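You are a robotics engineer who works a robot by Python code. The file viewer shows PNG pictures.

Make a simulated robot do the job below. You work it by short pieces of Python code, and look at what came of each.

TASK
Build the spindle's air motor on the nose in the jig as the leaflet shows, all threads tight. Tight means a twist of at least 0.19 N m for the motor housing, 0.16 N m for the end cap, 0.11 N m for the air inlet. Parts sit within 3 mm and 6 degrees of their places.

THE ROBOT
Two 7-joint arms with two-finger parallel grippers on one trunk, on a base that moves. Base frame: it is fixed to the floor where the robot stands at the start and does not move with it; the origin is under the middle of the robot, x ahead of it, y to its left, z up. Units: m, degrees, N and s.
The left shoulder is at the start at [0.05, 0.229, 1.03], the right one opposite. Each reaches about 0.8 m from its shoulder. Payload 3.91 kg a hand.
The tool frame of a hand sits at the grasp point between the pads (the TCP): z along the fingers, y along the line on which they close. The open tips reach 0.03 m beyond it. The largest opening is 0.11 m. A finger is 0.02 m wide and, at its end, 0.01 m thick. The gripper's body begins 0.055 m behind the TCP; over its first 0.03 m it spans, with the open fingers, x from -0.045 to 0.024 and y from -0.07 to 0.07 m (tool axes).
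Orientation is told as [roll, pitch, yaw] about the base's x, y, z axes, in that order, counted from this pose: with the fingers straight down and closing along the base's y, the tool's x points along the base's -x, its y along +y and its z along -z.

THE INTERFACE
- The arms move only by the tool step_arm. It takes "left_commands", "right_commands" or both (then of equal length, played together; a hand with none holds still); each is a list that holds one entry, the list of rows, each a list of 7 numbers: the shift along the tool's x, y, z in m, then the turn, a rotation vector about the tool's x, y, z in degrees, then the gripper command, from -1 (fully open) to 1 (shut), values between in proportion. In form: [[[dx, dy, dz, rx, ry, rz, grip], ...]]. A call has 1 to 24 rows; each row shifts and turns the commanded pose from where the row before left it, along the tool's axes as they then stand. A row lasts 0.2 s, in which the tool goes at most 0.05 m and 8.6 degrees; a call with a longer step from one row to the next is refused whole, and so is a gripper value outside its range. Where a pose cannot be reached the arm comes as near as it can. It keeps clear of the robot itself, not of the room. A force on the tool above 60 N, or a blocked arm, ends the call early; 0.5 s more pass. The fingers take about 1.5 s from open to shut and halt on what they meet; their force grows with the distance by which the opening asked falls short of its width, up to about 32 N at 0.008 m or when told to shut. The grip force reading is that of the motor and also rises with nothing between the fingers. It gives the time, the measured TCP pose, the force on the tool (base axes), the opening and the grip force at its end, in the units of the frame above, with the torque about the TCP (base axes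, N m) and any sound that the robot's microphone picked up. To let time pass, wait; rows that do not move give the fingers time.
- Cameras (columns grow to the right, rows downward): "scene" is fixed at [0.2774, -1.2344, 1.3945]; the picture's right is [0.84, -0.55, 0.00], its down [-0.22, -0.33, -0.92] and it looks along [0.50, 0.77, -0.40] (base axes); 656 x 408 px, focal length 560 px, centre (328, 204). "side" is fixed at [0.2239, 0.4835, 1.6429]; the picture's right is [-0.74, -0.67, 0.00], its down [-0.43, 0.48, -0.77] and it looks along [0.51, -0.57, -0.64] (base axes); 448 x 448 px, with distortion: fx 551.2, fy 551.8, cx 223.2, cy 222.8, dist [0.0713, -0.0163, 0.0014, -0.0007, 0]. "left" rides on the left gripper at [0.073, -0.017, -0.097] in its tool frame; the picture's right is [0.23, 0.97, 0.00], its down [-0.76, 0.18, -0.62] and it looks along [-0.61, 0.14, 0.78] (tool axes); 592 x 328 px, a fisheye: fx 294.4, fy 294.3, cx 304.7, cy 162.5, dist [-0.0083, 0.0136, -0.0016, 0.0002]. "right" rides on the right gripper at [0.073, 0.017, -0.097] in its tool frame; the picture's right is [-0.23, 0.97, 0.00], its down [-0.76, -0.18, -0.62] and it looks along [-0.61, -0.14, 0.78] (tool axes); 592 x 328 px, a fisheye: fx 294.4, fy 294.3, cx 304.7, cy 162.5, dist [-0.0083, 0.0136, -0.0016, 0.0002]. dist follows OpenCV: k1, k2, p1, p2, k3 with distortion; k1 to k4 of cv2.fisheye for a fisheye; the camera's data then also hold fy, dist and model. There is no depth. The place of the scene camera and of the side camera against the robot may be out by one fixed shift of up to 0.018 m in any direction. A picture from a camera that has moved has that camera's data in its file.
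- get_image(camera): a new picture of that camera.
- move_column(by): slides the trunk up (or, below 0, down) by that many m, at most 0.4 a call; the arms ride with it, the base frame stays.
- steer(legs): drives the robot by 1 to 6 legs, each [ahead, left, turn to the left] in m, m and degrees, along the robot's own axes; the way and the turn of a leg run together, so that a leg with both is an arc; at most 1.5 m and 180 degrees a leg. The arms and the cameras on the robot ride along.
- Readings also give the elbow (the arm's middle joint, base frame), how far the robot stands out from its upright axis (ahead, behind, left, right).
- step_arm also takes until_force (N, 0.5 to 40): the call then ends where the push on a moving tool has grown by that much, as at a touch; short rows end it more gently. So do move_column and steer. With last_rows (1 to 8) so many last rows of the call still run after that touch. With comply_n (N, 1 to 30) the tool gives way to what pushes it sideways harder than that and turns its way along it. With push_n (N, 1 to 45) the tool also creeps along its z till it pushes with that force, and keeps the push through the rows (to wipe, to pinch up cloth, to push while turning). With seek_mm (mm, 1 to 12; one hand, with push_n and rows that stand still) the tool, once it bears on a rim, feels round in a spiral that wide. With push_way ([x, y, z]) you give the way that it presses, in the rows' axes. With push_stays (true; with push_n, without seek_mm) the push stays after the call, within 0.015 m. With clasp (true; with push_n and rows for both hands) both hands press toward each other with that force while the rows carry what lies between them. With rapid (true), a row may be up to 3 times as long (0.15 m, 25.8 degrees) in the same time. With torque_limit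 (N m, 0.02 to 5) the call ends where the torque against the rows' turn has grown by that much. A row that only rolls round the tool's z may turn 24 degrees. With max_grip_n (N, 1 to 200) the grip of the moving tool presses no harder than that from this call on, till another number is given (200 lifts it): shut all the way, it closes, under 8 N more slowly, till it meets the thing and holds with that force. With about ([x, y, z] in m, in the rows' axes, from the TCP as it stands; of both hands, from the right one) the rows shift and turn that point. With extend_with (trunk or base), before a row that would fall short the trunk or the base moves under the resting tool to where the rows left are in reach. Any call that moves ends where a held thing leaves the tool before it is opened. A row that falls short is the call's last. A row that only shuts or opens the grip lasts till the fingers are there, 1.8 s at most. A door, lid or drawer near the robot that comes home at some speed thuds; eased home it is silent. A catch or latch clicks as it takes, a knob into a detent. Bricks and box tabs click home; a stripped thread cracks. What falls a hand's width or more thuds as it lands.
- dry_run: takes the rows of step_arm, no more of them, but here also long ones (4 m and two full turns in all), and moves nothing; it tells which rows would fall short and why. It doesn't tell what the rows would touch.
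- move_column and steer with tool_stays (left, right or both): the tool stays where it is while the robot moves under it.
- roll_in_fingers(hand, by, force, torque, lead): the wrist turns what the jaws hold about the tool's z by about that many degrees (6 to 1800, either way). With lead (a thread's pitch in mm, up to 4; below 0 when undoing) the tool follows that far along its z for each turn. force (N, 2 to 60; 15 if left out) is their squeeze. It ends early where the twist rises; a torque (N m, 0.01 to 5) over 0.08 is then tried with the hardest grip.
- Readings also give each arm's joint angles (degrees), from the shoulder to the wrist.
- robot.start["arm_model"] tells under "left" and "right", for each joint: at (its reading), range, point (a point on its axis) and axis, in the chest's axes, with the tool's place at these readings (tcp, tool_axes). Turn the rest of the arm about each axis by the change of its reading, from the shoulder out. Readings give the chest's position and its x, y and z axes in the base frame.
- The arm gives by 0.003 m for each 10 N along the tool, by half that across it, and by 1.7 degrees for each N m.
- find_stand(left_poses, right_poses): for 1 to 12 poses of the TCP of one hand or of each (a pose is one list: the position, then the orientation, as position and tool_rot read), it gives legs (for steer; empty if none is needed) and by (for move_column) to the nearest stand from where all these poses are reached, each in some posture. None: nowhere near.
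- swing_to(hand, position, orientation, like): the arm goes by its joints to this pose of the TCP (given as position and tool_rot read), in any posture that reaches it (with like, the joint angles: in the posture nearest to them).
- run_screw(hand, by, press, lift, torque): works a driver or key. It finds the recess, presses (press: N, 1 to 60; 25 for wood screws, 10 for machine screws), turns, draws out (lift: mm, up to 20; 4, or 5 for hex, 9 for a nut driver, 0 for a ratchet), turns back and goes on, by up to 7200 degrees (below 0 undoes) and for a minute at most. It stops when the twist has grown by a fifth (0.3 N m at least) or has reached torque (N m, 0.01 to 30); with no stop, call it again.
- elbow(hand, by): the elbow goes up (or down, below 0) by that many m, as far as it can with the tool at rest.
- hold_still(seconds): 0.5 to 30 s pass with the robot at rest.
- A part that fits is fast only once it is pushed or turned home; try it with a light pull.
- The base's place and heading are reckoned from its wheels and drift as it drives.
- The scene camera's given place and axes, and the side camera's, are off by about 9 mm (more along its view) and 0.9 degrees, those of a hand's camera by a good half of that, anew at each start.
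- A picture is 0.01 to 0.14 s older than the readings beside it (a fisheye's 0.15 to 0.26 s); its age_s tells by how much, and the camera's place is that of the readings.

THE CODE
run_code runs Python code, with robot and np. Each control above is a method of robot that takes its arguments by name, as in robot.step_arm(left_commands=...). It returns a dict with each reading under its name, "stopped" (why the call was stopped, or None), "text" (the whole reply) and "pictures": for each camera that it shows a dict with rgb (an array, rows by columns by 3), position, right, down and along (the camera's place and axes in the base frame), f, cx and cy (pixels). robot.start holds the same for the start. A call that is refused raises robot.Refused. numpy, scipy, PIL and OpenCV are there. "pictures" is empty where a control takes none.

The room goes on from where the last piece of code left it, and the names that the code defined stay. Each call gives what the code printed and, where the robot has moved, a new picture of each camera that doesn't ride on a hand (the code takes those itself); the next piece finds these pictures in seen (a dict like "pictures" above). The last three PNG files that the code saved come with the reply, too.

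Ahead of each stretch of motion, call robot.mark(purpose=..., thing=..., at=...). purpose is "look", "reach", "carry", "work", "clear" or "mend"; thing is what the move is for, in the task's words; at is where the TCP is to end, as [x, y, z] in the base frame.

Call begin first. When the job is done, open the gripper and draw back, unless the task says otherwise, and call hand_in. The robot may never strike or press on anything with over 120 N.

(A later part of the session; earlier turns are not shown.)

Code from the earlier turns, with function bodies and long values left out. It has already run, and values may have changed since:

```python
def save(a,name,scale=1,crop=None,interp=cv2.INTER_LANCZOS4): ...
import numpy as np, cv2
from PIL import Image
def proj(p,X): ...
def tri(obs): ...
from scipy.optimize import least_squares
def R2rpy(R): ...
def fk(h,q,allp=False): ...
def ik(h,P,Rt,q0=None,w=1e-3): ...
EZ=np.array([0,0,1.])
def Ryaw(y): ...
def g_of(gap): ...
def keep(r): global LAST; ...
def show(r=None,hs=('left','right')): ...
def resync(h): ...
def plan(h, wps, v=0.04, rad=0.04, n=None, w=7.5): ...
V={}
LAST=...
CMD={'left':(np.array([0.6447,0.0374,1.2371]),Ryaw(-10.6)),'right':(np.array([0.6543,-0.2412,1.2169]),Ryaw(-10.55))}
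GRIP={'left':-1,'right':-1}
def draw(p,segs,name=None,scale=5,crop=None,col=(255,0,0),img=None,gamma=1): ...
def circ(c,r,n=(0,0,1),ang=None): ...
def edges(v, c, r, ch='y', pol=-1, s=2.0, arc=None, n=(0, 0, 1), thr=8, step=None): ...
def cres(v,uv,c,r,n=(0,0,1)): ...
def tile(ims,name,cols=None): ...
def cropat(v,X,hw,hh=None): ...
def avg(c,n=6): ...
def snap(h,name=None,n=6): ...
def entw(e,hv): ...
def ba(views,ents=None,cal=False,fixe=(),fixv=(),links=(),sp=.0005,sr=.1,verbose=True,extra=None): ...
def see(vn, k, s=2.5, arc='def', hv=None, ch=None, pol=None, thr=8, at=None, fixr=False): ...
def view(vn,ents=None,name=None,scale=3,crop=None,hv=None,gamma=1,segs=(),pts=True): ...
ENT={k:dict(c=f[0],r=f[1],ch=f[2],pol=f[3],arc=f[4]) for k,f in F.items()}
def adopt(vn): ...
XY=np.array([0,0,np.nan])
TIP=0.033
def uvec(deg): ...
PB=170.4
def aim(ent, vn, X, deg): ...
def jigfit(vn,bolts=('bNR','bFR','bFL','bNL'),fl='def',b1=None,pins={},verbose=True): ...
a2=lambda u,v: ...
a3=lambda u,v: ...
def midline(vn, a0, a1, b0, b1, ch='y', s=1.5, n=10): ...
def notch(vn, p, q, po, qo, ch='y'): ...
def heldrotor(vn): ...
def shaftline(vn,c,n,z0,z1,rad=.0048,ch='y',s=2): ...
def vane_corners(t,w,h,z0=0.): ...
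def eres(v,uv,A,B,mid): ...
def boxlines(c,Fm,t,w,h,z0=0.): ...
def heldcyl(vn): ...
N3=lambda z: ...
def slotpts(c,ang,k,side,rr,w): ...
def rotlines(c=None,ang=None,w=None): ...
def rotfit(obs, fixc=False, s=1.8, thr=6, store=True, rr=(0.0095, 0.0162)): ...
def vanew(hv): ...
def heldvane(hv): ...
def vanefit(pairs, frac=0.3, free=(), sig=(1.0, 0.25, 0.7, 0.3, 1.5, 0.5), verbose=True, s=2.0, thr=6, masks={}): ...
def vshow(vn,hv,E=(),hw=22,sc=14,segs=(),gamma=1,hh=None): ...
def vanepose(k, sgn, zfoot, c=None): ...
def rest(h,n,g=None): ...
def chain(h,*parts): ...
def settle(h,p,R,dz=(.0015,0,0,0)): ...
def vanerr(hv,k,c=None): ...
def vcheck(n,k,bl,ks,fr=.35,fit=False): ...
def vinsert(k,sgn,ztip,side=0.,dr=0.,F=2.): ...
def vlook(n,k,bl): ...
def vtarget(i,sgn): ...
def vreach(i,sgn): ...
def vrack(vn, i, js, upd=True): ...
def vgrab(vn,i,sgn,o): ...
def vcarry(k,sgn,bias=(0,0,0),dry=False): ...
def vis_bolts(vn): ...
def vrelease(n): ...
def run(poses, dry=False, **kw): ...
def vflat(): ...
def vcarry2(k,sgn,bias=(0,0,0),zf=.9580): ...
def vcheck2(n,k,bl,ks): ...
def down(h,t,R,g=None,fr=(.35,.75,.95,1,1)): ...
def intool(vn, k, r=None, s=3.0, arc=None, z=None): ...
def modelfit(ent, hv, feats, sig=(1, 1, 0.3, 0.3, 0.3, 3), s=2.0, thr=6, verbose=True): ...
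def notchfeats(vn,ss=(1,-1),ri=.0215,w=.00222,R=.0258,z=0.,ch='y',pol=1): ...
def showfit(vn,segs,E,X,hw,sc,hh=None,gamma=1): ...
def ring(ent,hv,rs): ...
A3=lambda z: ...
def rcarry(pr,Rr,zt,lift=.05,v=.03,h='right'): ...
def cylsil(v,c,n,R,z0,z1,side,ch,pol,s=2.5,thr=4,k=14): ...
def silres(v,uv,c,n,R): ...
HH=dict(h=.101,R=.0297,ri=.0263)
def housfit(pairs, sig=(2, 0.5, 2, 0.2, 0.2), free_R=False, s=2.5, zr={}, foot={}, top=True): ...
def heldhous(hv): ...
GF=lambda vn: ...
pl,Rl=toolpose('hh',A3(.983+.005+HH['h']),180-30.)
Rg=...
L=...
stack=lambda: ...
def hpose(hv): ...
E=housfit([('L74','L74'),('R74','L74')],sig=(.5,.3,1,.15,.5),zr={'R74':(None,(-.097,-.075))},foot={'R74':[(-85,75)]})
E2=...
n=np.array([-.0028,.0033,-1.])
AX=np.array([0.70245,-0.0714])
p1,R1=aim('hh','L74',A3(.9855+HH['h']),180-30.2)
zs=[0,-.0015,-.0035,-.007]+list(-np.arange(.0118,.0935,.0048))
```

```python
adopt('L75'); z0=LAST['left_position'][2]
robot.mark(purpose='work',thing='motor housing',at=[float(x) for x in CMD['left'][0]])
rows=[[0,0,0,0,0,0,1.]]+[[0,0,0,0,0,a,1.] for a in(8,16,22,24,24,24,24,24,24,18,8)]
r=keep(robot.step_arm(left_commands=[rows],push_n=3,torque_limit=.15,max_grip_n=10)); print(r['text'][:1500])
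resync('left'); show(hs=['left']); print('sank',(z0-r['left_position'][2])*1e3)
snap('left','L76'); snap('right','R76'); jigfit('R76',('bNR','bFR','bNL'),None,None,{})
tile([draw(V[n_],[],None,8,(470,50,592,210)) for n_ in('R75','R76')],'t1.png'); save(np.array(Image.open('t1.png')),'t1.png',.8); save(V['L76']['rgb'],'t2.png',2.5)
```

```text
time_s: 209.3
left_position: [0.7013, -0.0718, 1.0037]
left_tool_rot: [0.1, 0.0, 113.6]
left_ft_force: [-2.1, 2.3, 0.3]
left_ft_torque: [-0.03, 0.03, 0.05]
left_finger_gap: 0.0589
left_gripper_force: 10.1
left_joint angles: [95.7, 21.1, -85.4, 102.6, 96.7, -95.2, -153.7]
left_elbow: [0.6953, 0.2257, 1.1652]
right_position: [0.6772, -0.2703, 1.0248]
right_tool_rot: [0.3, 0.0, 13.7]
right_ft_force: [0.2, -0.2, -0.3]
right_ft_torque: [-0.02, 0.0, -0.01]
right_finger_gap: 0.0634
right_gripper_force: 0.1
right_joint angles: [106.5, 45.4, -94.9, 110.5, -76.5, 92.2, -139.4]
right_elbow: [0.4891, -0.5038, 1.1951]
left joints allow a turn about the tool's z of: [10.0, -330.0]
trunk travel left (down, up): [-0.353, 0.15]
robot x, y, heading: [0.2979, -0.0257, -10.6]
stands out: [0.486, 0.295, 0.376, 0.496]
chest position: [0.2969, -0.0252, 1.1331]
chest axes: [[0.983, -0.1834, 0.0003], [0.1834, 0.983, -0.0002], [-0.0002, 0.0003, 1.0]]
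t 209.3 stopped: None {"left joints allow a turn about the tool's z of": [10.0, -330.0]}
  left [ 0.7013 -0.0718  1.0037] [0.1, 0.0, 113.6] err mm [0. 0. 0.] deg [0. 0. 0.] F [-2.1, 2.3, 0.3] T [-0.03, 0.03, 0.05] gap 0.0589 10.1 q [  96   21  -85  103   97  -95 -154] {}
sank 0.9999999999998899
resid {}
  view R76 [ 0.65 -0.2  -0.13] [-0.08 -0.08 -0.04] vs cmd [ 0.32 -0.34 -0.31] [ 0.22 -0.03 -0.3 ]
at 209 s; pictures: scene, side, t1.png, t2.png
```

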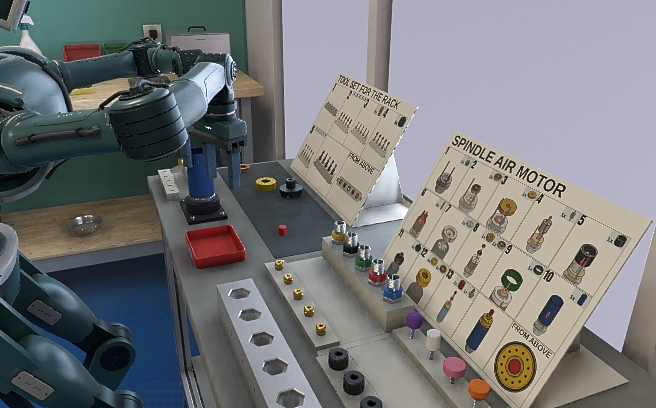

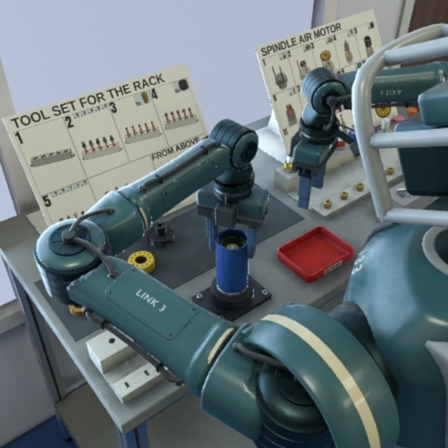

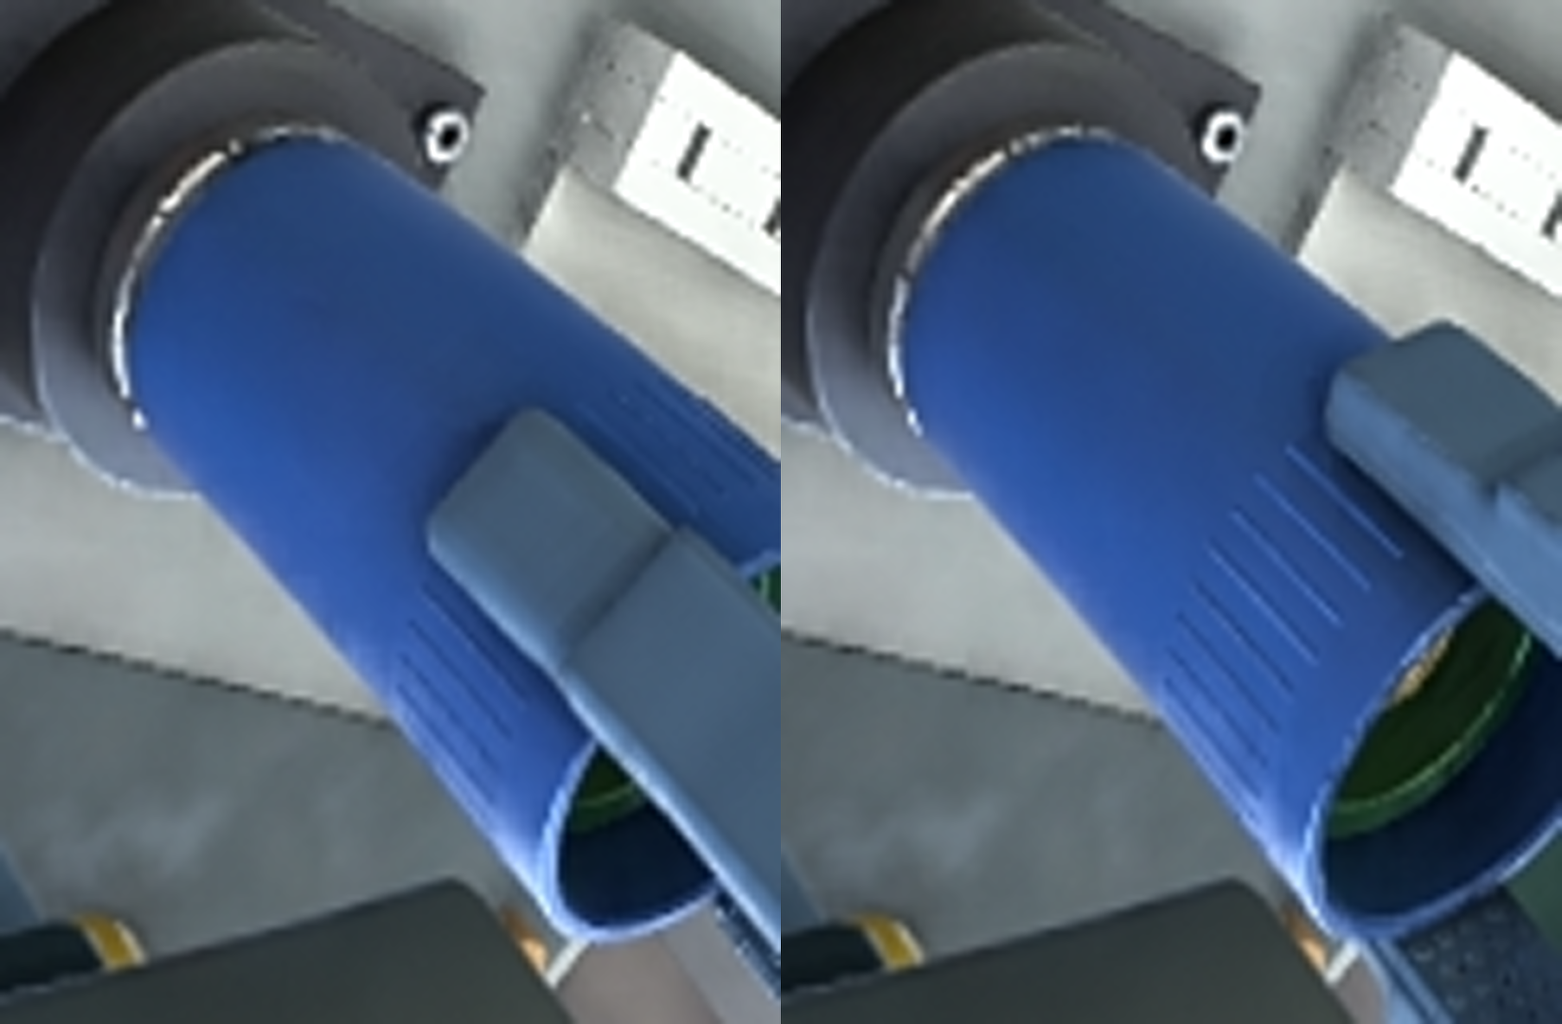

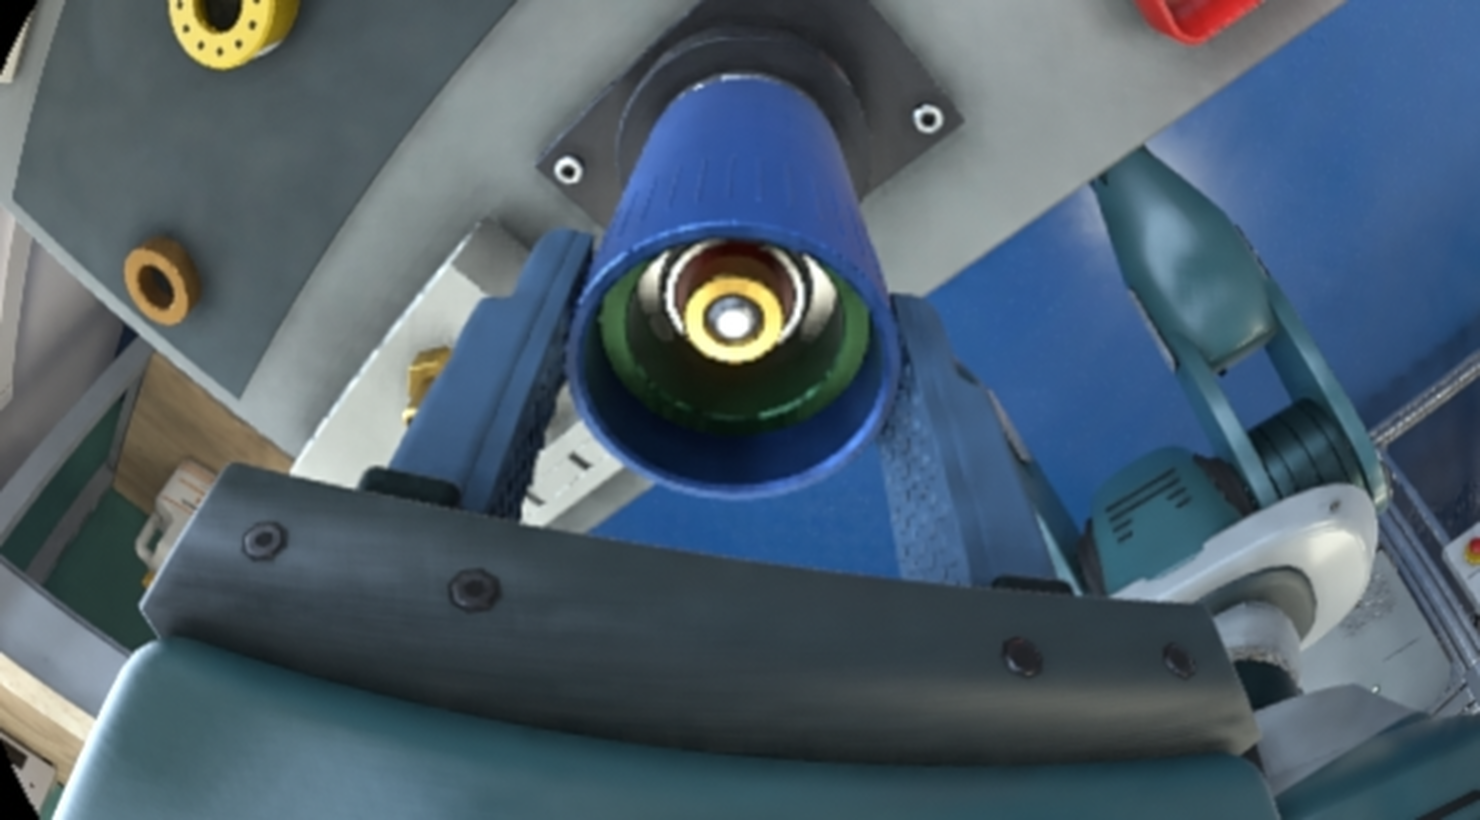

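```python
def rimz(vn,z,r,arc,ch,pol,s=3.,thr=4,c=None,show_=None):
    v=V[vn]; c=AX if c is None else c
    for it in range(3):
        uv=edges(v,np.r_[c,z],r,ch,pol,s if it==0 else 1.2,arc,thr=thr,step=2)
        z=least_squares(lambda x:cres(v,uv,np.r_[c,x[0]*1e-3],r),[z*1e3],loss='cauchy',f_scale=.3).x[0]*1e-3
    if show_ is not None: show_.append(((vn,),uv))
    return round(z*1e3,2),len(uv)
E=[]
for vn in('R75','R76'):
    print(vn,'foot',rimz(vn,.895,.030,[(-60,50)],'bg',-1,show_=E),'top',rimz(vn,.998,.0268,[(-75,-45)],'b',1,show_=E))
jigfit('L76',('bFR','bFL','bNR'),None,None,{}) if 0 else None
tile([showfit(vn,[],E,A3(.95),66,6,85) for vn in('R75','R76')],'t1.png'); save(np.array(Image.open('t1.png')),'t1.png',1)
print([(b,np.round(proj(V['L76'],ENT[b]['c'])*2.5)) for b in('bNR','bFR','bFL','bNL')])
```

```text
R75 foot (np.float64(896.39), 55) top (np.float64(998.0), 0)
R76 foot (np.float64(895.34), 55) top (np.float64(998.0), 0)
[('bNR', array([923., 105.])), ('bFR', array([785., -47.])), ('bFL', array([564., 168.])), ('bNL', array([702., 287.]))]
at 209 s; pictures: t1.png
```

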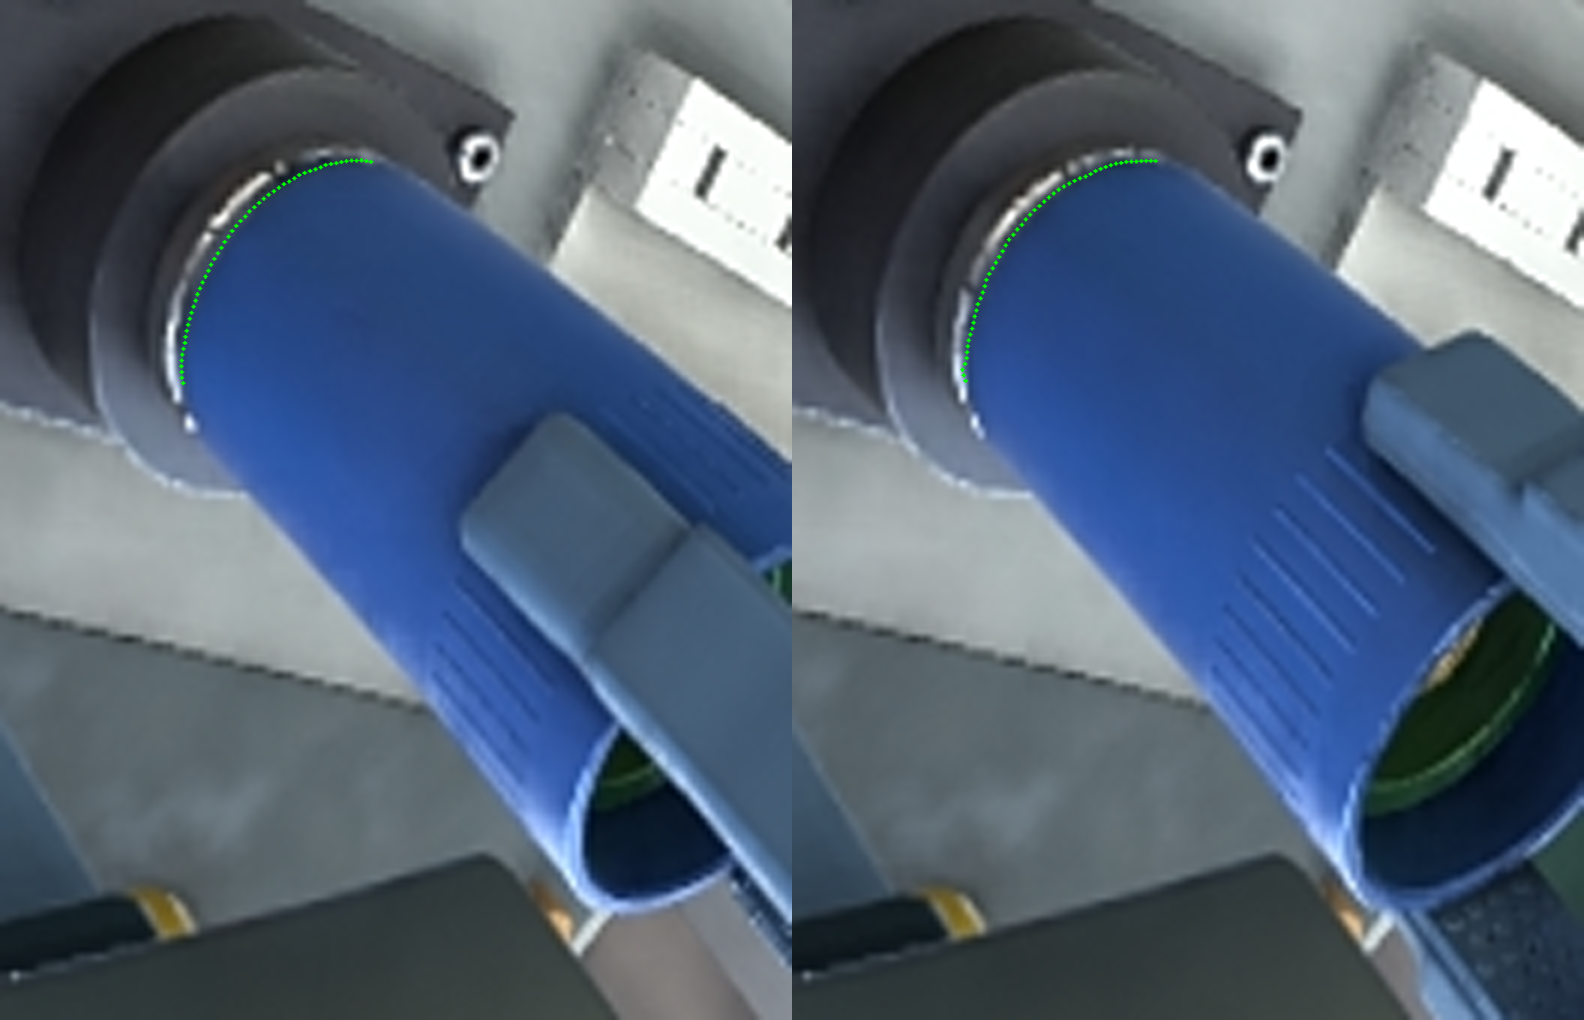

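```python
r=keep(robot.roll_in_fingers(hand='left',by=1440,force=15,torque=.27,lead=1.5)); print(r['text'][:2000])
resync('left'); GRIP['left']=g_of(r['left_finger_gap'])
snap('left','L77'); snap('right','R77'); jigfit('R77',('bNR','bFR','bNL'),None,None,{})
E=[]; print('foot',rimz('R77',.892,.030,[(-60,50)],'bg',-1,show_=E))
save(showfit('R77',[],E,A3(.95),66,6,85),'t1.png',1); save(V['L77']['rgb'],'t2.png',2.5)
```

```text
time_s: 272.2
left_position: [0.7003, -0.0718, 0.9995]
left_tool_rot: [0.0, 0.1, -158.4]
left_ft_force: [0.9, 1.0, 0.2]
left_mean force: [0.22, -0.12, 0.04]
left_ft_torque: [0.02, -0.02, -0.02]
left_finger_gap: 0.0738
left_gripper_force: 0.1
left_joint angles: [78.2, 17.1, -66.2, 103.1, 83.0, -112.1, -65.5]
left_elbow: [0.6968, 0.2107, 1.081]
right_position: [0.6773, -0.2705, 1.0246]
right_tool_rot: [0.3, 0.0, 13.7]
right_ft_force: [0.2, 0.2, -0.3]
right_mean force: [-0.03, 0.06, -0.18]
right_ft_torque: [0.01, -0.04, 0.01]
right_finger_gap: 0.0634
right_gripper_force: 0.1
right_joint angles: [106.5, 45.4, -94.9, 110.5, -76.5, 92.2, -139.4]
right_elbow: [0.484, -0.5057, 1.1968]
trunk travel left (down, up): [-0.353, 0.15]
robot x, y, heading: [0.2979, -0.0257, -10.6]
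stands out: [0.482, 0.295, 0.365, 0.497]
chest position: [0.2971, -0.0254, 1.1331]
chest axes: [[0.983, -0.1834, 0.0], [0.1834, 0.983, 0.0], [0.0, 0.0, 1.0]]
fingers rolled: 842.0
strokes: 7
stopped: the twist at the wrist rose to the torque asked for
resid {}
  view R77 [ 0.66 -0.22 -0.14] [-0.1  -0.1  -0.05] vs cmd [ 0.48 -0.55 -0.48] [ 0.21 -0.04 -0.31]
foot (np.float64(892.1), 55)
at 272 s; pictures: scene, side, t1.png, t2.png
```

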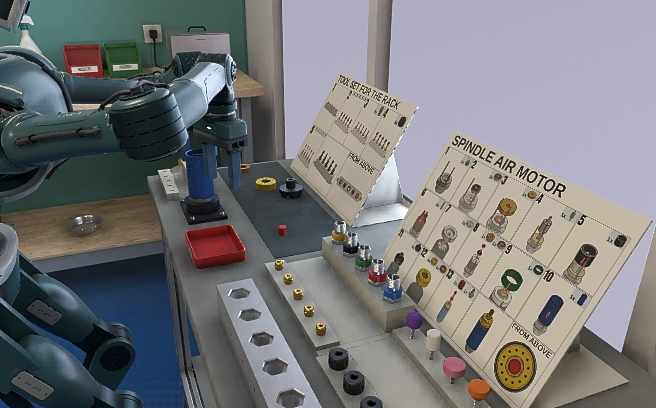

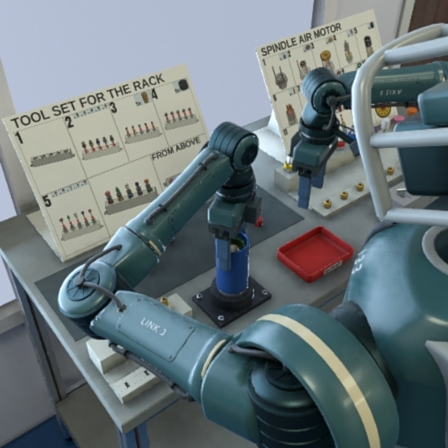

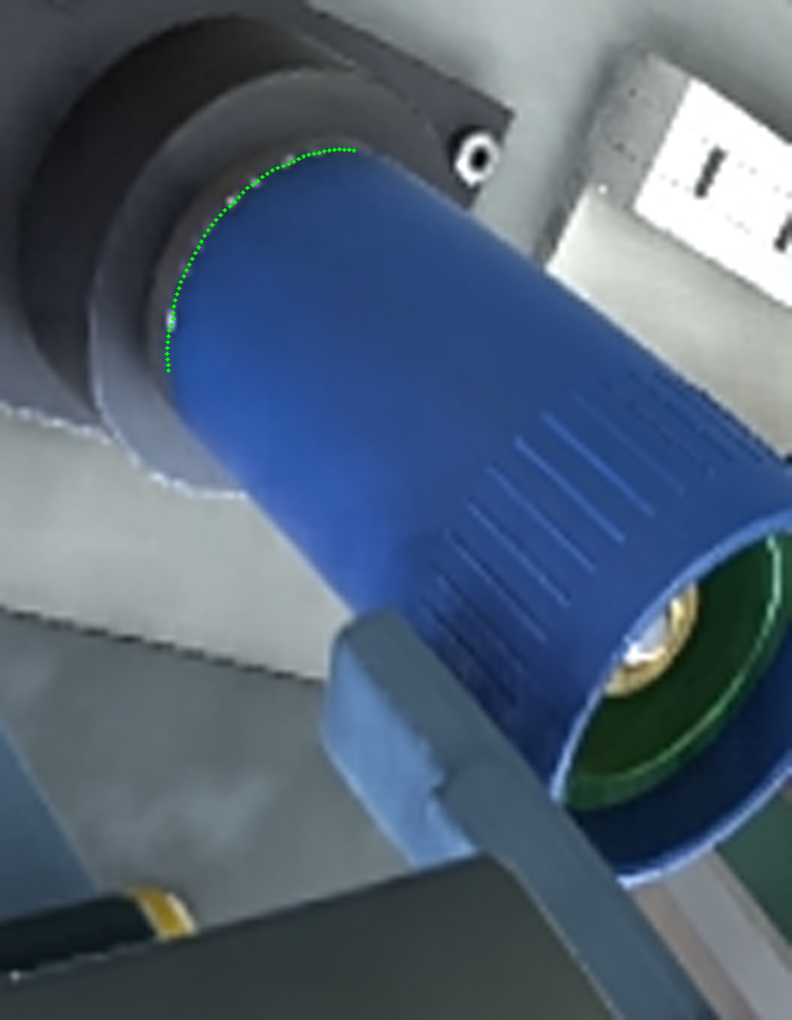

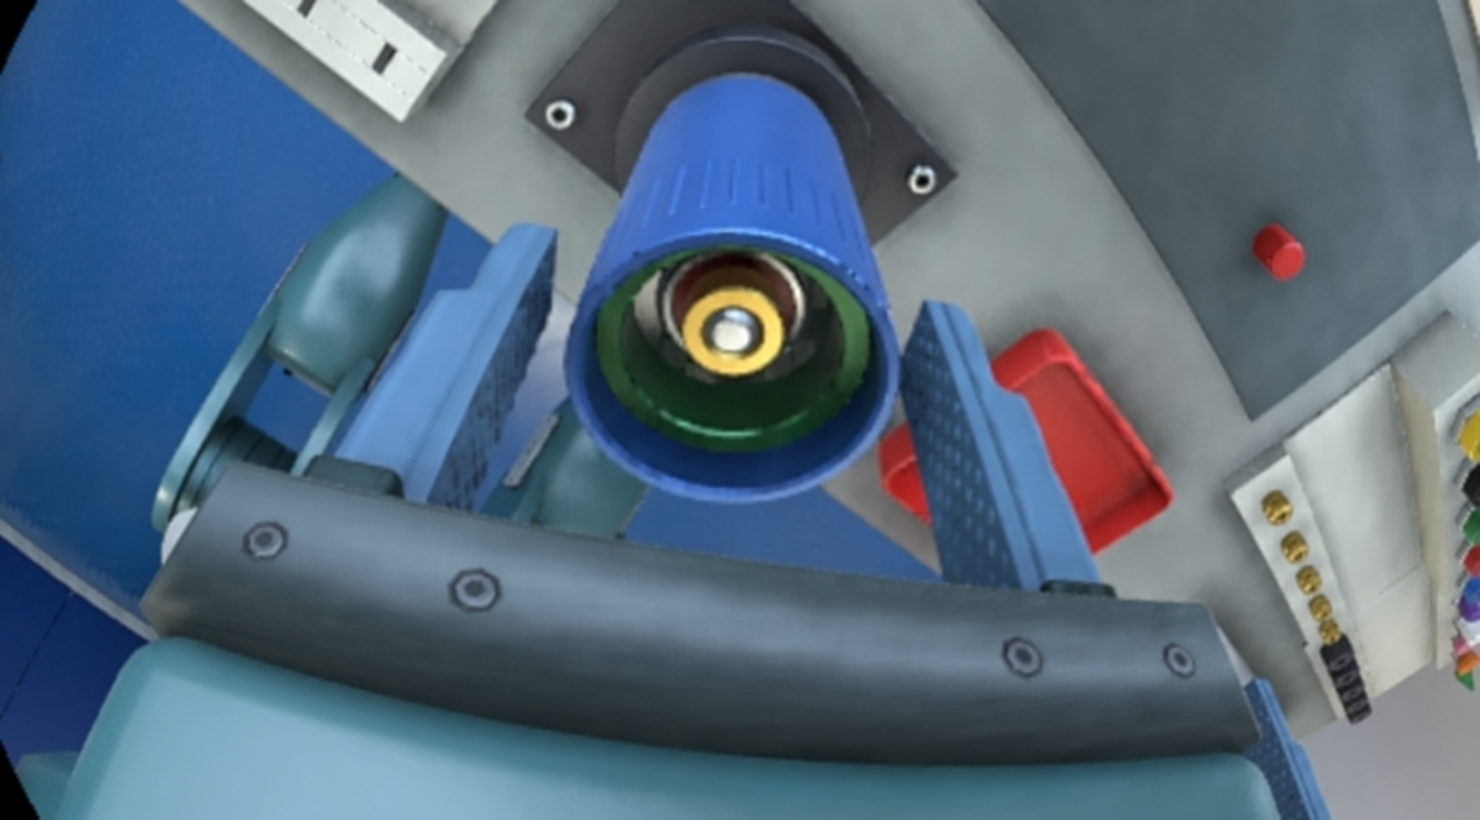

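```python
ce=np.array([.921,-.097,.872])
ims=[]
for vn in('L41','L46','L69','L70','R69','R70','L37','R56'):
    v=V[vn]; hw=int(np.clip(.05/np.linalg.norm(v['position']-ce)*294,25,80)); a=draw(v,[],None,1,cropat(v,ce,hw),gamma=.6) if 0 else None
    cr=cropat(v,ce,hw); a=draw(v,[circ(ce,.030)],None,max(1,int(450/(2*hw))),cr,gamma=.6); a=cv2.resize(a,(450,450),interpolation=cv2.INTER_CUBIC); cv2.putText(a,vn,(5,20),0,.7,(255,0,0),2); ims.append(a)
tile(ims,'t1.png',4); save(np.array(Image.open('t1.png')),'t1.png',1)
```

```text
at 272 s; pictures: t1.png
```

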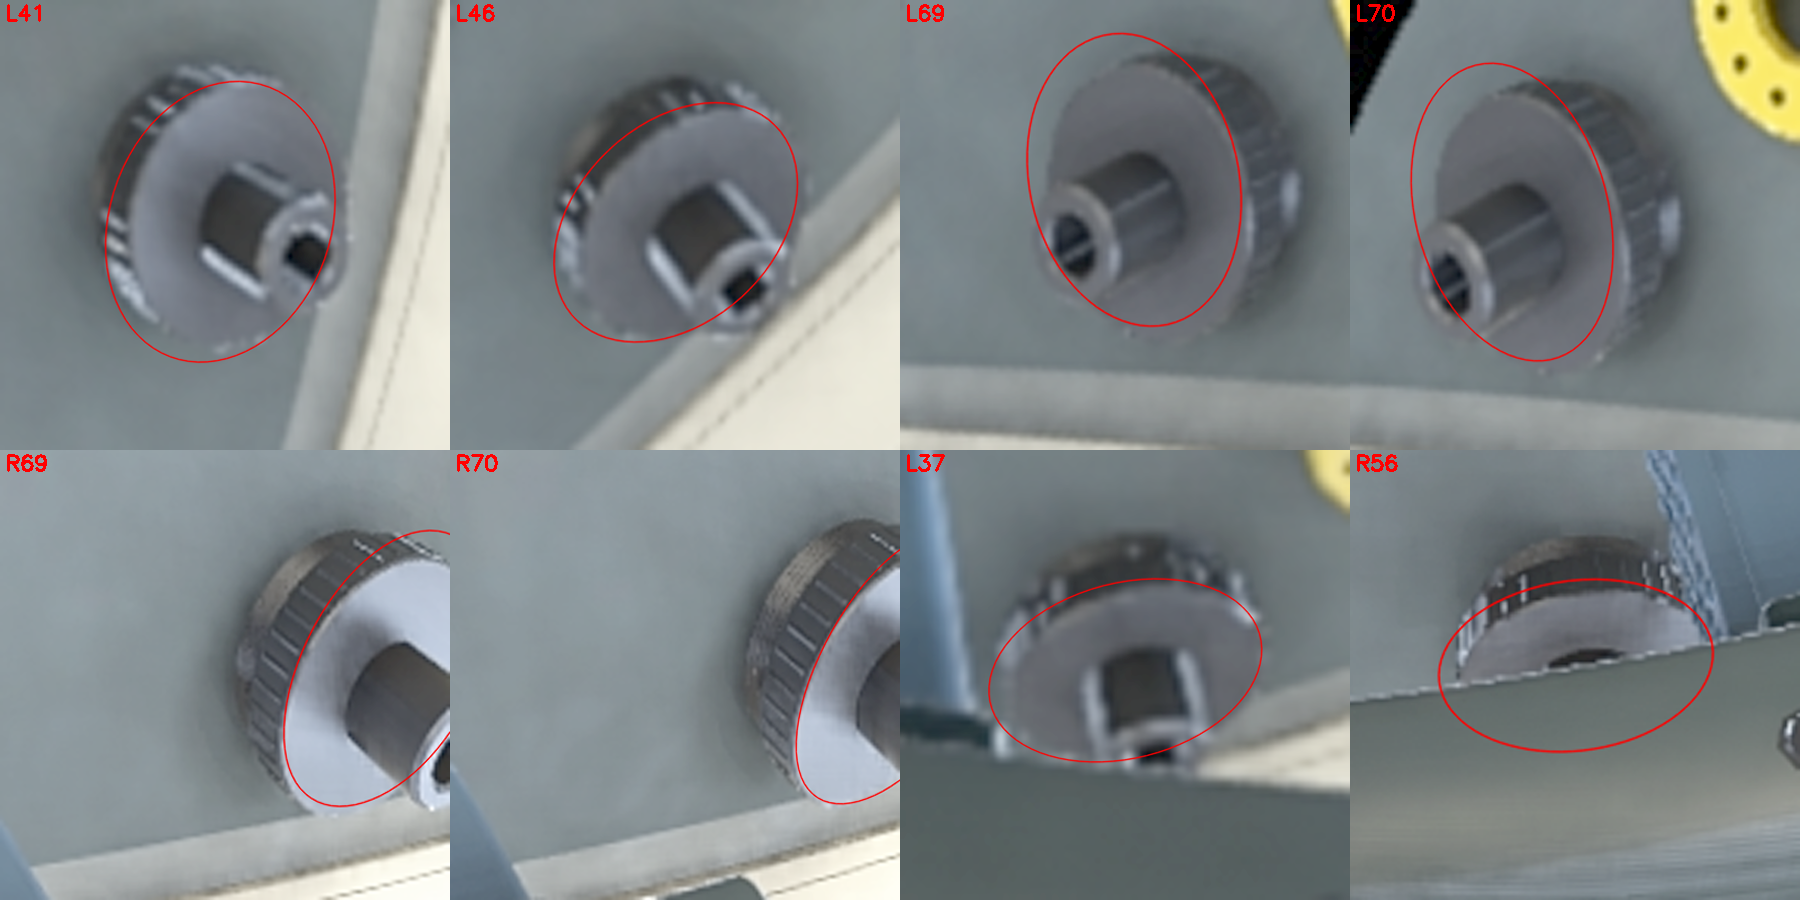

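```python
def tp_(vn,x,y):
    v=V[vn]; hw=int(np.clip(.05/np.linalg.norm(v['position']-ce)*294,25,80)); cr=cropat(v,ce,hw); return v,np.array([cr[0]+(x+.5)*2*hw/450-.5,cr[1]+(y+.5)*2*hw/450-.5])
X,res=tri([tp_('L41',305,253),tp_('L46',295,288),tp_('L69',175,245),tp_('L70',98,283)]); print(X,res)
ENT['capf']=dict(c=np.r_[X[:2],.869],r=.0285,ch='y',pol=-1,arc=[(-70,70)]); ENT['caps']=dict(c=np.r_[X[:2],.869],r=.011,ch='y',pol=1,arc=[(-70,70)]); ENT['caph']=dict(c=X.copy(),r=.006,ch='y',pol=1,arc=None)
vs=['L41','L46','L69','L70','R69','R70']
for vn in vs: print(vn,see(vn,'capf',s=3,fixr=True,thr=4),see(vn,'caps',s=3,fixr=True,thr=4),see(vn,'caph',s=2,fixr=True) if vn[0]=='L' else '')
ba(vs,ents=['capf','caps','caph'],links=[('capf','caps',np.zeros(3),.0002),('capf','caph',XY,.0002)],fixv=['L41','L46'])
ce2=ENT['capf']['c']; ims=[]
for vn in('L41','L69','R69'):
    v=V[vn]; hw=int(np.clip(.05/np.linalg.norm(v['position']-ce)*294,25,80)); cr=cropat(v,ce2,hw)
    a=view(vn,['capf','caps','caph'],None,max(1,int(600/(2*hw))),cr,gamma=.6,segs=[circ(np.r_[ce2[:2],.849],.026),circ(ce2-[0,0,.011],.030),circ(ENT['caph']['c'],.011)]); ims.append(a)
tile(ims,'t1.png'); save(np.array(Image.open('t1.png')),'t1.png',1)
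```

```text
[ 0.9266 -0.0954  0.8921] [array([ 0.1, -0.2]), array([-0.3, -0.3]), array([-0.1, -0. ]), array([-0.2,  0.4])]
L41 (array([ 1.2 , -0.34,  0.  ]), 28.5, 42, np.float64(0.31)) (array([ 0.76, -1.66,  0.  ]), 11.0, 12, np.float64(0.11)) (array([-0.17, -1.69,  0.  ]), 6.0, 16, np.float64(0.14))
L46 (array([ 1.08, -0.46,  0.  ]), 28.5, 31, np.float64(0.23)) (array([ 1.81, -0.82,  0.  ]), 11.0, 13, np.float64(0.2)) (array([0.76, 0.34, 0.  ]), 6.0, 19, np.float64(0.24))
L69 (array([ 0.05, -1.05,  0.  ]), 28.5, 44, np.float64(0.14)) (array([ 0.57, -1.11,  0.  ]), 11.0, 20, np.float64(0.24)) (array([ 0.17, -0.41,  0.  ]), 6.0, 29, np.float64(0.21))
L70 (array([ 0.16, -0.45,  0.  ]), 28.5, 41, np.float64(0.13)) (array([ 0.62, -0.43,  0.  ]), 11.0, 19, np.float64(0.24)) (array([0.04, 0.85, 0.  ]), 6.0, 29, np.float64(0.16))
R69 (array([ 0.48, -0.54,  0.  ]), 28.5, 32, np.float64(0.22)) (array([ 0.11, -0.71,  0.  ]), 11.0, 24, np.float64(0.21)) 
R70 (array([-1.88, -0.48,  0.  ]), 28.5, 30, np.float64(0.29)) (array([-0.79, -0.79,  0.  ]), 11.0, 22, np.float64(0.13)) 
resid {'L41:capf': 0.56, 'L41:caph': 0.32, 'L46:caph': 0.62, 'R70:capf': 0.4}
   capf [926.09 -95.93 870.9 ] r 28.57 sd [0.24 0.14 0.29 0.17] 
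   caph [926.1  -96.16 892.71] r 5.55 sd [0.24 0.15 0.27 0.19] 
   caps [926.32 -96.19 871.22] r 11.81 sd [0.24 0.14 0.3  0.19] 
  view L69 [-0.31 -0.34  0.27] [-0.07  0.02 -0.04] vs cmd [-0.7  -1.02  0.5 ] [-0.13  0.06 -0.16]
  view L70 [-0.4  -0.54  0.66] [-0.15  0.02 -0.05] vs cmd [ 1.69 -0.61  0.42] [-0.31  0.04  0.35]
  view R69 [-0.13  0.68  0.63] [ 0.06 -0.03  0.04] vs cmd [-1.   -0.55 -1.31] [-0.09  0.35  0.21]
  view R70 [0.88 0.17 1.21] [ 0.11 -0.   -0.09] vs cmd [0.16 0.9  0.75] [ 0.37  0.16 -0.36]
at 272 s; pictures: t1.png
```

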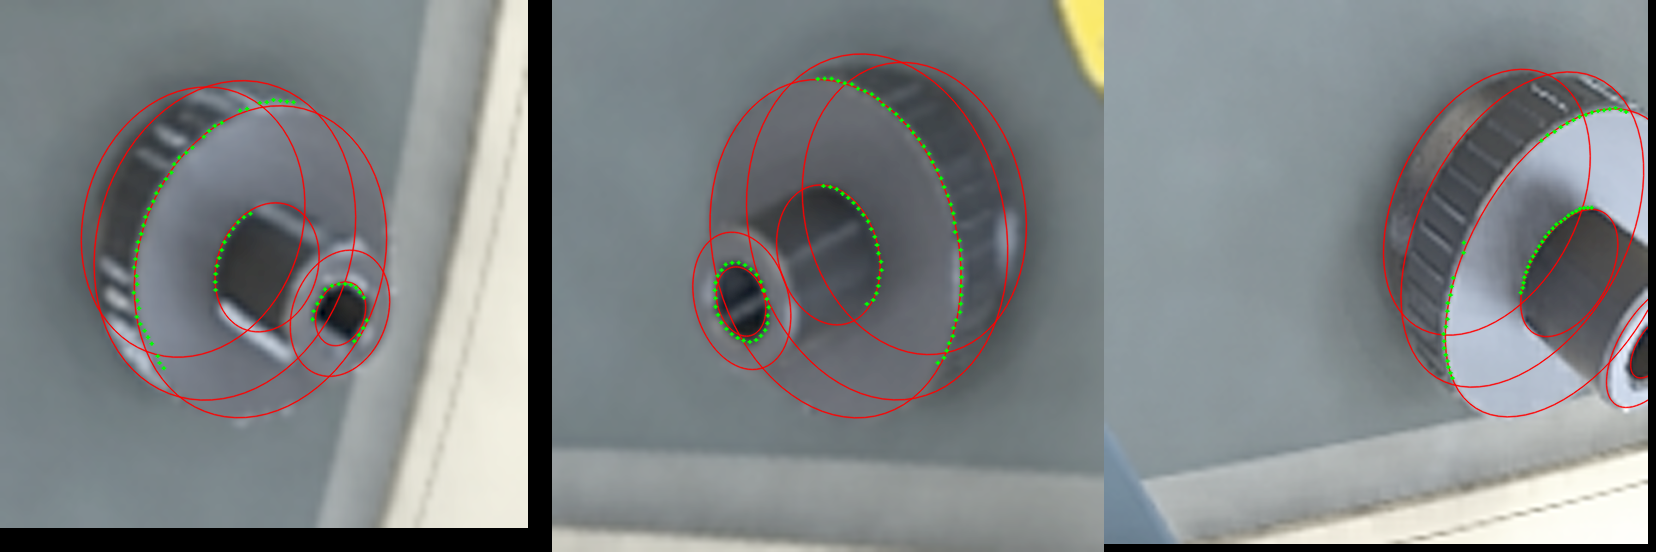

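```python
cE=np.array([.9262,-.0960,.871])
jigfit('L77',('bNL','bFR'),None,None,{}) if 0 else None
print([(b,np.round(proj(V['L77'],ENT[b]['c'])*2.5)) for b in('bNR','bFR','bFL','bNL')])
Cp=np.array(LAST['chest position']); Ca=np.array(LAST['chest axes']).T
print(Ca, Ca@fk('left',LAST['left_joint angles'])[0]+Cp, Ca.T@fk('left',LAST['left_joint angles'])[0]+Cp)
def arm(h,poses,q=None):
    Cp=np.array(LAST['chest position']); Ca=np.array(LAST['chest axes'])
    q=np.array(LAST[h+'_joint angles'] if q is None else q); out=[]
    for p,R,g_ in poses:
        q,e1,e2=ik(h,Ca.T@(p-Cp),Ca.T@R,q); out.append((q,np.array([Ca@x+Cp for x in fk(h,q,True)[2]])))
    return out
hl=cE+[0,0,TIP+.03]; p=CMD['left'][0].copy()
L=chain('left',lambda:[(p+[0,0,z],CMD['left'][1],GRIP['left']) for z in(.008,.022)],lambda:plan('left',[(p+[0,0,.046],-153,None),(np.r_[(p*.45+hl*.55)[:2],1.035],-90,None),(hl+[0,0,.02],-45,None),(hl,None,None)],v=.03,rad=[.008,.06,.015],w=8.2))
print(len(L))
for (q,pts),ps in zip(arm('left',L),L):
    seg=np.concatenate([np.linspace(pts[1],pts[3],20),np.linspace(pts[3],pts[5],20)]); d=np.linalg.norm(seg-A3(.993),axis=1).min()
    print(np.round(ps[0],3),round(R2rpy(ps[1])[2]),np.round(q).astype(int),'elbow',np.round(pts[3],2),'link axis to housing top %.3f'%d)
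run({'left':list(L)},dry=True)
```

```text
[('bNR', array([783., 291.])), ('bFR', array([925., 172.])), ('bFL', array([702., -49.])), ('bNL', array([561., 105.]))]
[[ 0.983   0.1834  0.    ]
 [-0.1834  0.983   0.    ]
 [ 0.      0.      1.    ]] [ 0.6996 -0.0709  0.9997] [0.689  0.0773 0.9997]
19
[ 0.7   -0.072  1.008] -158 [  84   -8  -71   81   80 -108  -82] elbow [0.61 0.2  1.11] link axis to housing top 0.195
[ 0.7   -0.072  1.022] -158 [  85   -9  -70   80   81 -109  -82] elbow [0.61 0.2  1.11] link axis to housing top 0.207
[ 0.7   -0.072  1.037] -155 [  87   -9  -69   80   82 -111  -78] elbow [0.61 0.2  1.12] link axis to housing top 0.220
[ 0.71  -0.073  1.045] -148 [  88  -10  -68   76   82 -111  -74] elbow [0.61 0.19 1.13] link axis to housing top 0.225
[ 0.726 -0.075  1.043] -140 [  88  -12  -68   72   81 -110  -69] elbow [0.61 0.19 1.13] link axis to housing top 0.223
[ 0.741 -0.076  1.042] -132 [  89  -13  -68   67   80 -110  -65] elbow [0.61 0.18 1.13] link axis to housing top 0.221
[ 0.757 -0.078  1.041] -124 [  89  -15  -68   61   79 -109  -61] elbow [0.61 0.17 1.14] link axis to housing top 0.220
[ 0.773 -0.08   1.039] -116 [  90  -17  -68   56   78 -108  -57] elbow [0.61 0.16 1.14] link axis to housing top 0.219
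[ 0.788 -0.081  1.037] -109 [  91  -19  -69   49   77 -107  -53] elbow [0.61 0.15 1.15] link axis to housing top 0.218
[ 0.803 -0.083  1.033] -101 [  92  -22  -69   42   76 -105  -50] elbow [0.6  0.13 1.15] link axis to housing top 0.215
[ 0.817 -0.084  1.028] -93 [101 -23 -90  34  99 -96 -46] elbow [0.6  0.12 1.18] link axis to housing top 0.225
[ 0.835 -0.086  1.021] -85 [100 -23 -90  32  98 -93 -40] elbow [0.6  0.12 1.18] link axis to housing top 0.220
[ 0.853 -0.088  1.011] -77 [ 98 -23 -90  31  96 -90 -34] elbow [0.6  0.12 1.17] link axis to housing top 0.213
[ 0.871 -0.09   0.998] -69 [ 96 -23 -90  29  95 -88 -27] elbow [0.6  0.12 1.16] link axis to housing top 0.205
[ 0.889 -0.092  0.984] -62 [ 94 -23 -90  28  93 -84 -21] elbow [0.6  0.12 1.15] link axis to housing top 0.196
[ 0.907 -0.094  0.97 ] -54 [ 93 -23 -90  27  91 -81 -14] elbow [0.6  0.12 1.15] link axis to housing top 0.188
[ 0.917 -0.095  0.961] -46 [ 92 -23 -90  26  90 -79  -7] elbow [0.6  0.12 1.14] link axis to housing top 0.183
[ 0.926 -0.096  0.945] -45 [ 90 -23 -90  25  89 -77  -7] elbow [0.6  0.12 1.13] link axis to housing top 0.173
[ 0.926 -0.096  0.934] -45 [ 89 -23 -90  25  88 -76  -7] elbow [0.6  0.12 1.13] link axis to housing top 0.166
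every row is in reach
at 272 s; pictures: scene, side
```

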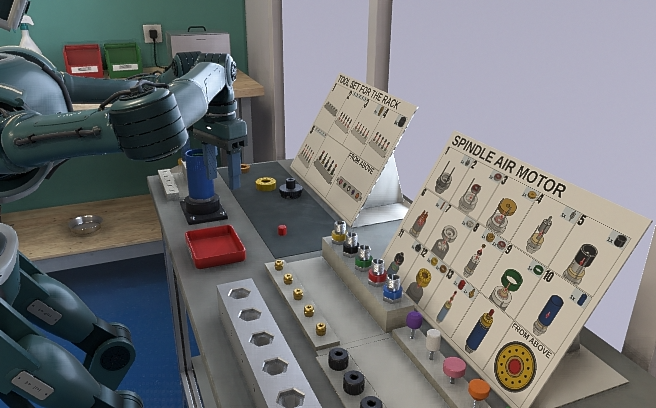

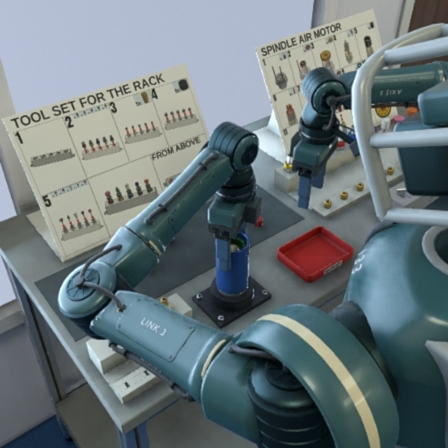

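```python
def arm(h,poses,q=None):
    Cp=np.array(LAST['chest position']); Ca=np.array(LAST['chest axes']).T
    q=np.array(LAST[h+'_joint angles'] if q is None else q); out=[]
    for p,R,g_ in poses:
        q,e1,e2=ik(h,Ca.T@(p-Cp),Ca.T@R,q); out.append((q,np.array([Ca@x+Cp for x in fk(h,q,True)[2]])))
    return out
L2=L+[(cE+[0,0,.024],Ryaw(-45),0)]
for (q,pts),ps in list(zip(arm('left',L2),L2))[::2]+[(arm('left',L2)[-1],L2[-1])]:
    seg=np.concatenate([np.linspace(pts[1],pts[3],20),np.linspace(pts[3],pts[5],20)]); d=np.linalg.norm(seg-A3(.993),axis=1).min()
    print(np.round(ps[0],3),round(R2rpy(ps[1])[2]),np.round(q).astype(int),'elbow',np.round(pts[3],2),'link axis to housing top %.3f'%d)
run({'left':L2},dry=True)
```

```text
[ 0.7   -0.072  1.008] -158 [  79   17  -66  103   84 -113  -65] elbow [0.69 0.21 1.08] link axis to housing top 0.189
[ 0.7   -0.072  1.037] -155 [  82   16  -64  101   87 -115  -61] elbow [0.7 0.2 1.1] link axis to housing top 0.213
[ 0.726 -0.075  1.043] -140 [  84   15  -64   95   86 -114  -52] elbow [0.7  0.2  1.11] link axis to housing top 0.219
[ 0.757 -0.078  1.041] -124 [  85   14  -65   88   84 -113  -42] elbow [0.7  0.19 1.11] link axis to housing top 0.218
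[ 0.788 -0.081  1.037] -109 [  85   13  -66   80   81 -112  -33] elbow [0.7  0.18 1.12] link axis to housing top 0.219
[ 0.817 -0.084  1.028] -93 [  86   11  -66   72   78 -110  -24] elbow [0.7  0.17 1.12] link axis to housing top 0.216
[ 0.853 -0.088  1.011] -77 [  86    7  -67   61   75 -107  -16] elbow [0.7  0.15 1.12] link axis to housing top 0.209
[ 0.889 -0.092  0.984] -62 [  86    2  -68   47   72 -102  -10] elbow [0.69 0.13 1.12] link axis to housing top 0.196
[ 0.917 -0.095  0.961] -46 [ 87  -5 -69  28  69 -97  -4] elbow [0.68 0.09 1.12] link axis to housing top 0.181
[ 0.926 -0.096  0.934] -45 [ 86 -10 -69  16  69 -92  -9] elbow [0.67 0.06 1.12] link axis to housing top 0.162
[ 0.926 -0.096  0.895] -45 [ 84 -14 -70   8  68 -87 -13] elbow [0.66 0.05 1.11] link axis to housing top 0.137
every row is in reach
at 272 s; pictures: scene, side
```

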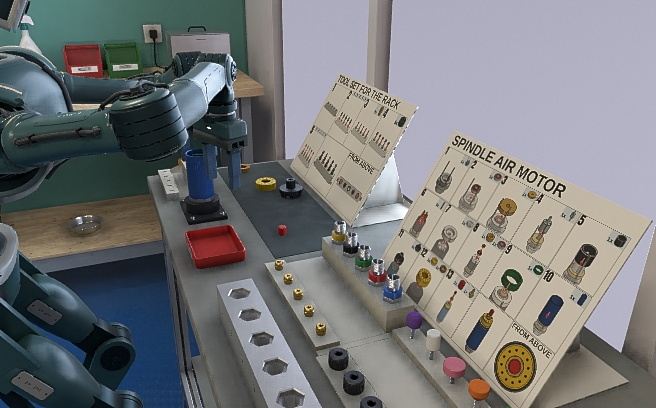

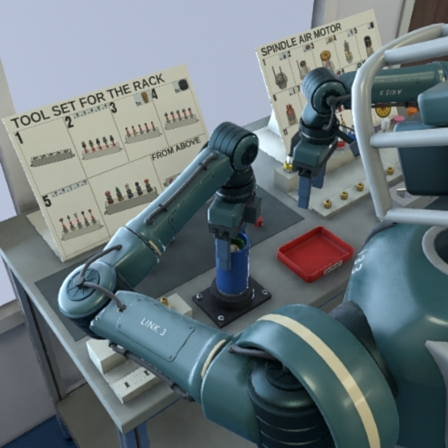

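```python
import inspect
import os,glob
print(sorted(glob.glob('*.png'))[:80])
print(os.getcwd())
sc=avg('scene',4); sd=avg('side',4)
print(type(sc))
a=sc['rgb'] if isinstance(sc,dict) else sc
b=sd['rgb'] if isinstance(sd,dict) else sd
save(a,'a.png',2); save(b,'b.png',2)
print(list(V.keys()))
```

```text
['a.png', 'b.png', 'c.png', 'l.png', 'r.png', 't0.png', 't1.png', 't2.png', 't3.png']
/workdir/runs/start0
<class 'dict'>
['L1', 'R1', 'L2', 'R2', 'L3', 'R3', 'L4', 'R4', 'R5', 'L5', 'R6', 'R7', 'L7', 'R8', 'L8', 'R9', 'R10', 'R11', 'R12', 'L12', 'R13', 'L13', 'R14', 'L14', 'R15', 'L15', 'R16', 'L16', 'R17', 'L17', 'R18', 'L19', 'R19', 'L20', 'R20', 'L21', 'R21', 'L22', 'R22', 'L23', 'L24', 'R24', 'L25', 'R25', 'L26', 'R26', 'L27', 'R27', 'L28', 'L28b', 'R27b', 'L29', 'R29', 'L30', 'R30', 'L31', 'R31', 'L32', 'R32', 'L33', 'R33', 'R34', 'L34', 'L35', 'R35', 'L36', 'L37', 'R37', 'L38', 'R38', 'R39', 'L39', 'L40', 'R40', 'L41', 'R41', 'L42', 'R42', 'L43', 'R43', 'R44', 'L44', 'L45', 'R45', 'L46', 'R46', 'L47', 'R47', 'L48', 'R48', 'R49', 'L49', 'L50', 'R50', 'L51', 'L52', 'R52', 'L53', 'R53', 'L54', 'R54', 'R55', 'L55', 'L56', 'R56', 'L57', 'R57', 'L58', 'R58', 'L59', 'R59', 'L60', 'R60', 'L61', 'R61', 'L62', 'R62', 'L63', 'R63', 'R64', 'L64', 'R65', 'R66', 'L67', 'R67', 'L68', 'R68', 'L69', 'R69', 'L70', 'R70', 'L71', 'R71', 'L72', 'R72', 'L73', 'R73', 'L74', 'R74', 'L75', 'R75', 'L76', 'R76', 'L77', 'R77']
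at 272 s; pictures: a.png, b.png
```

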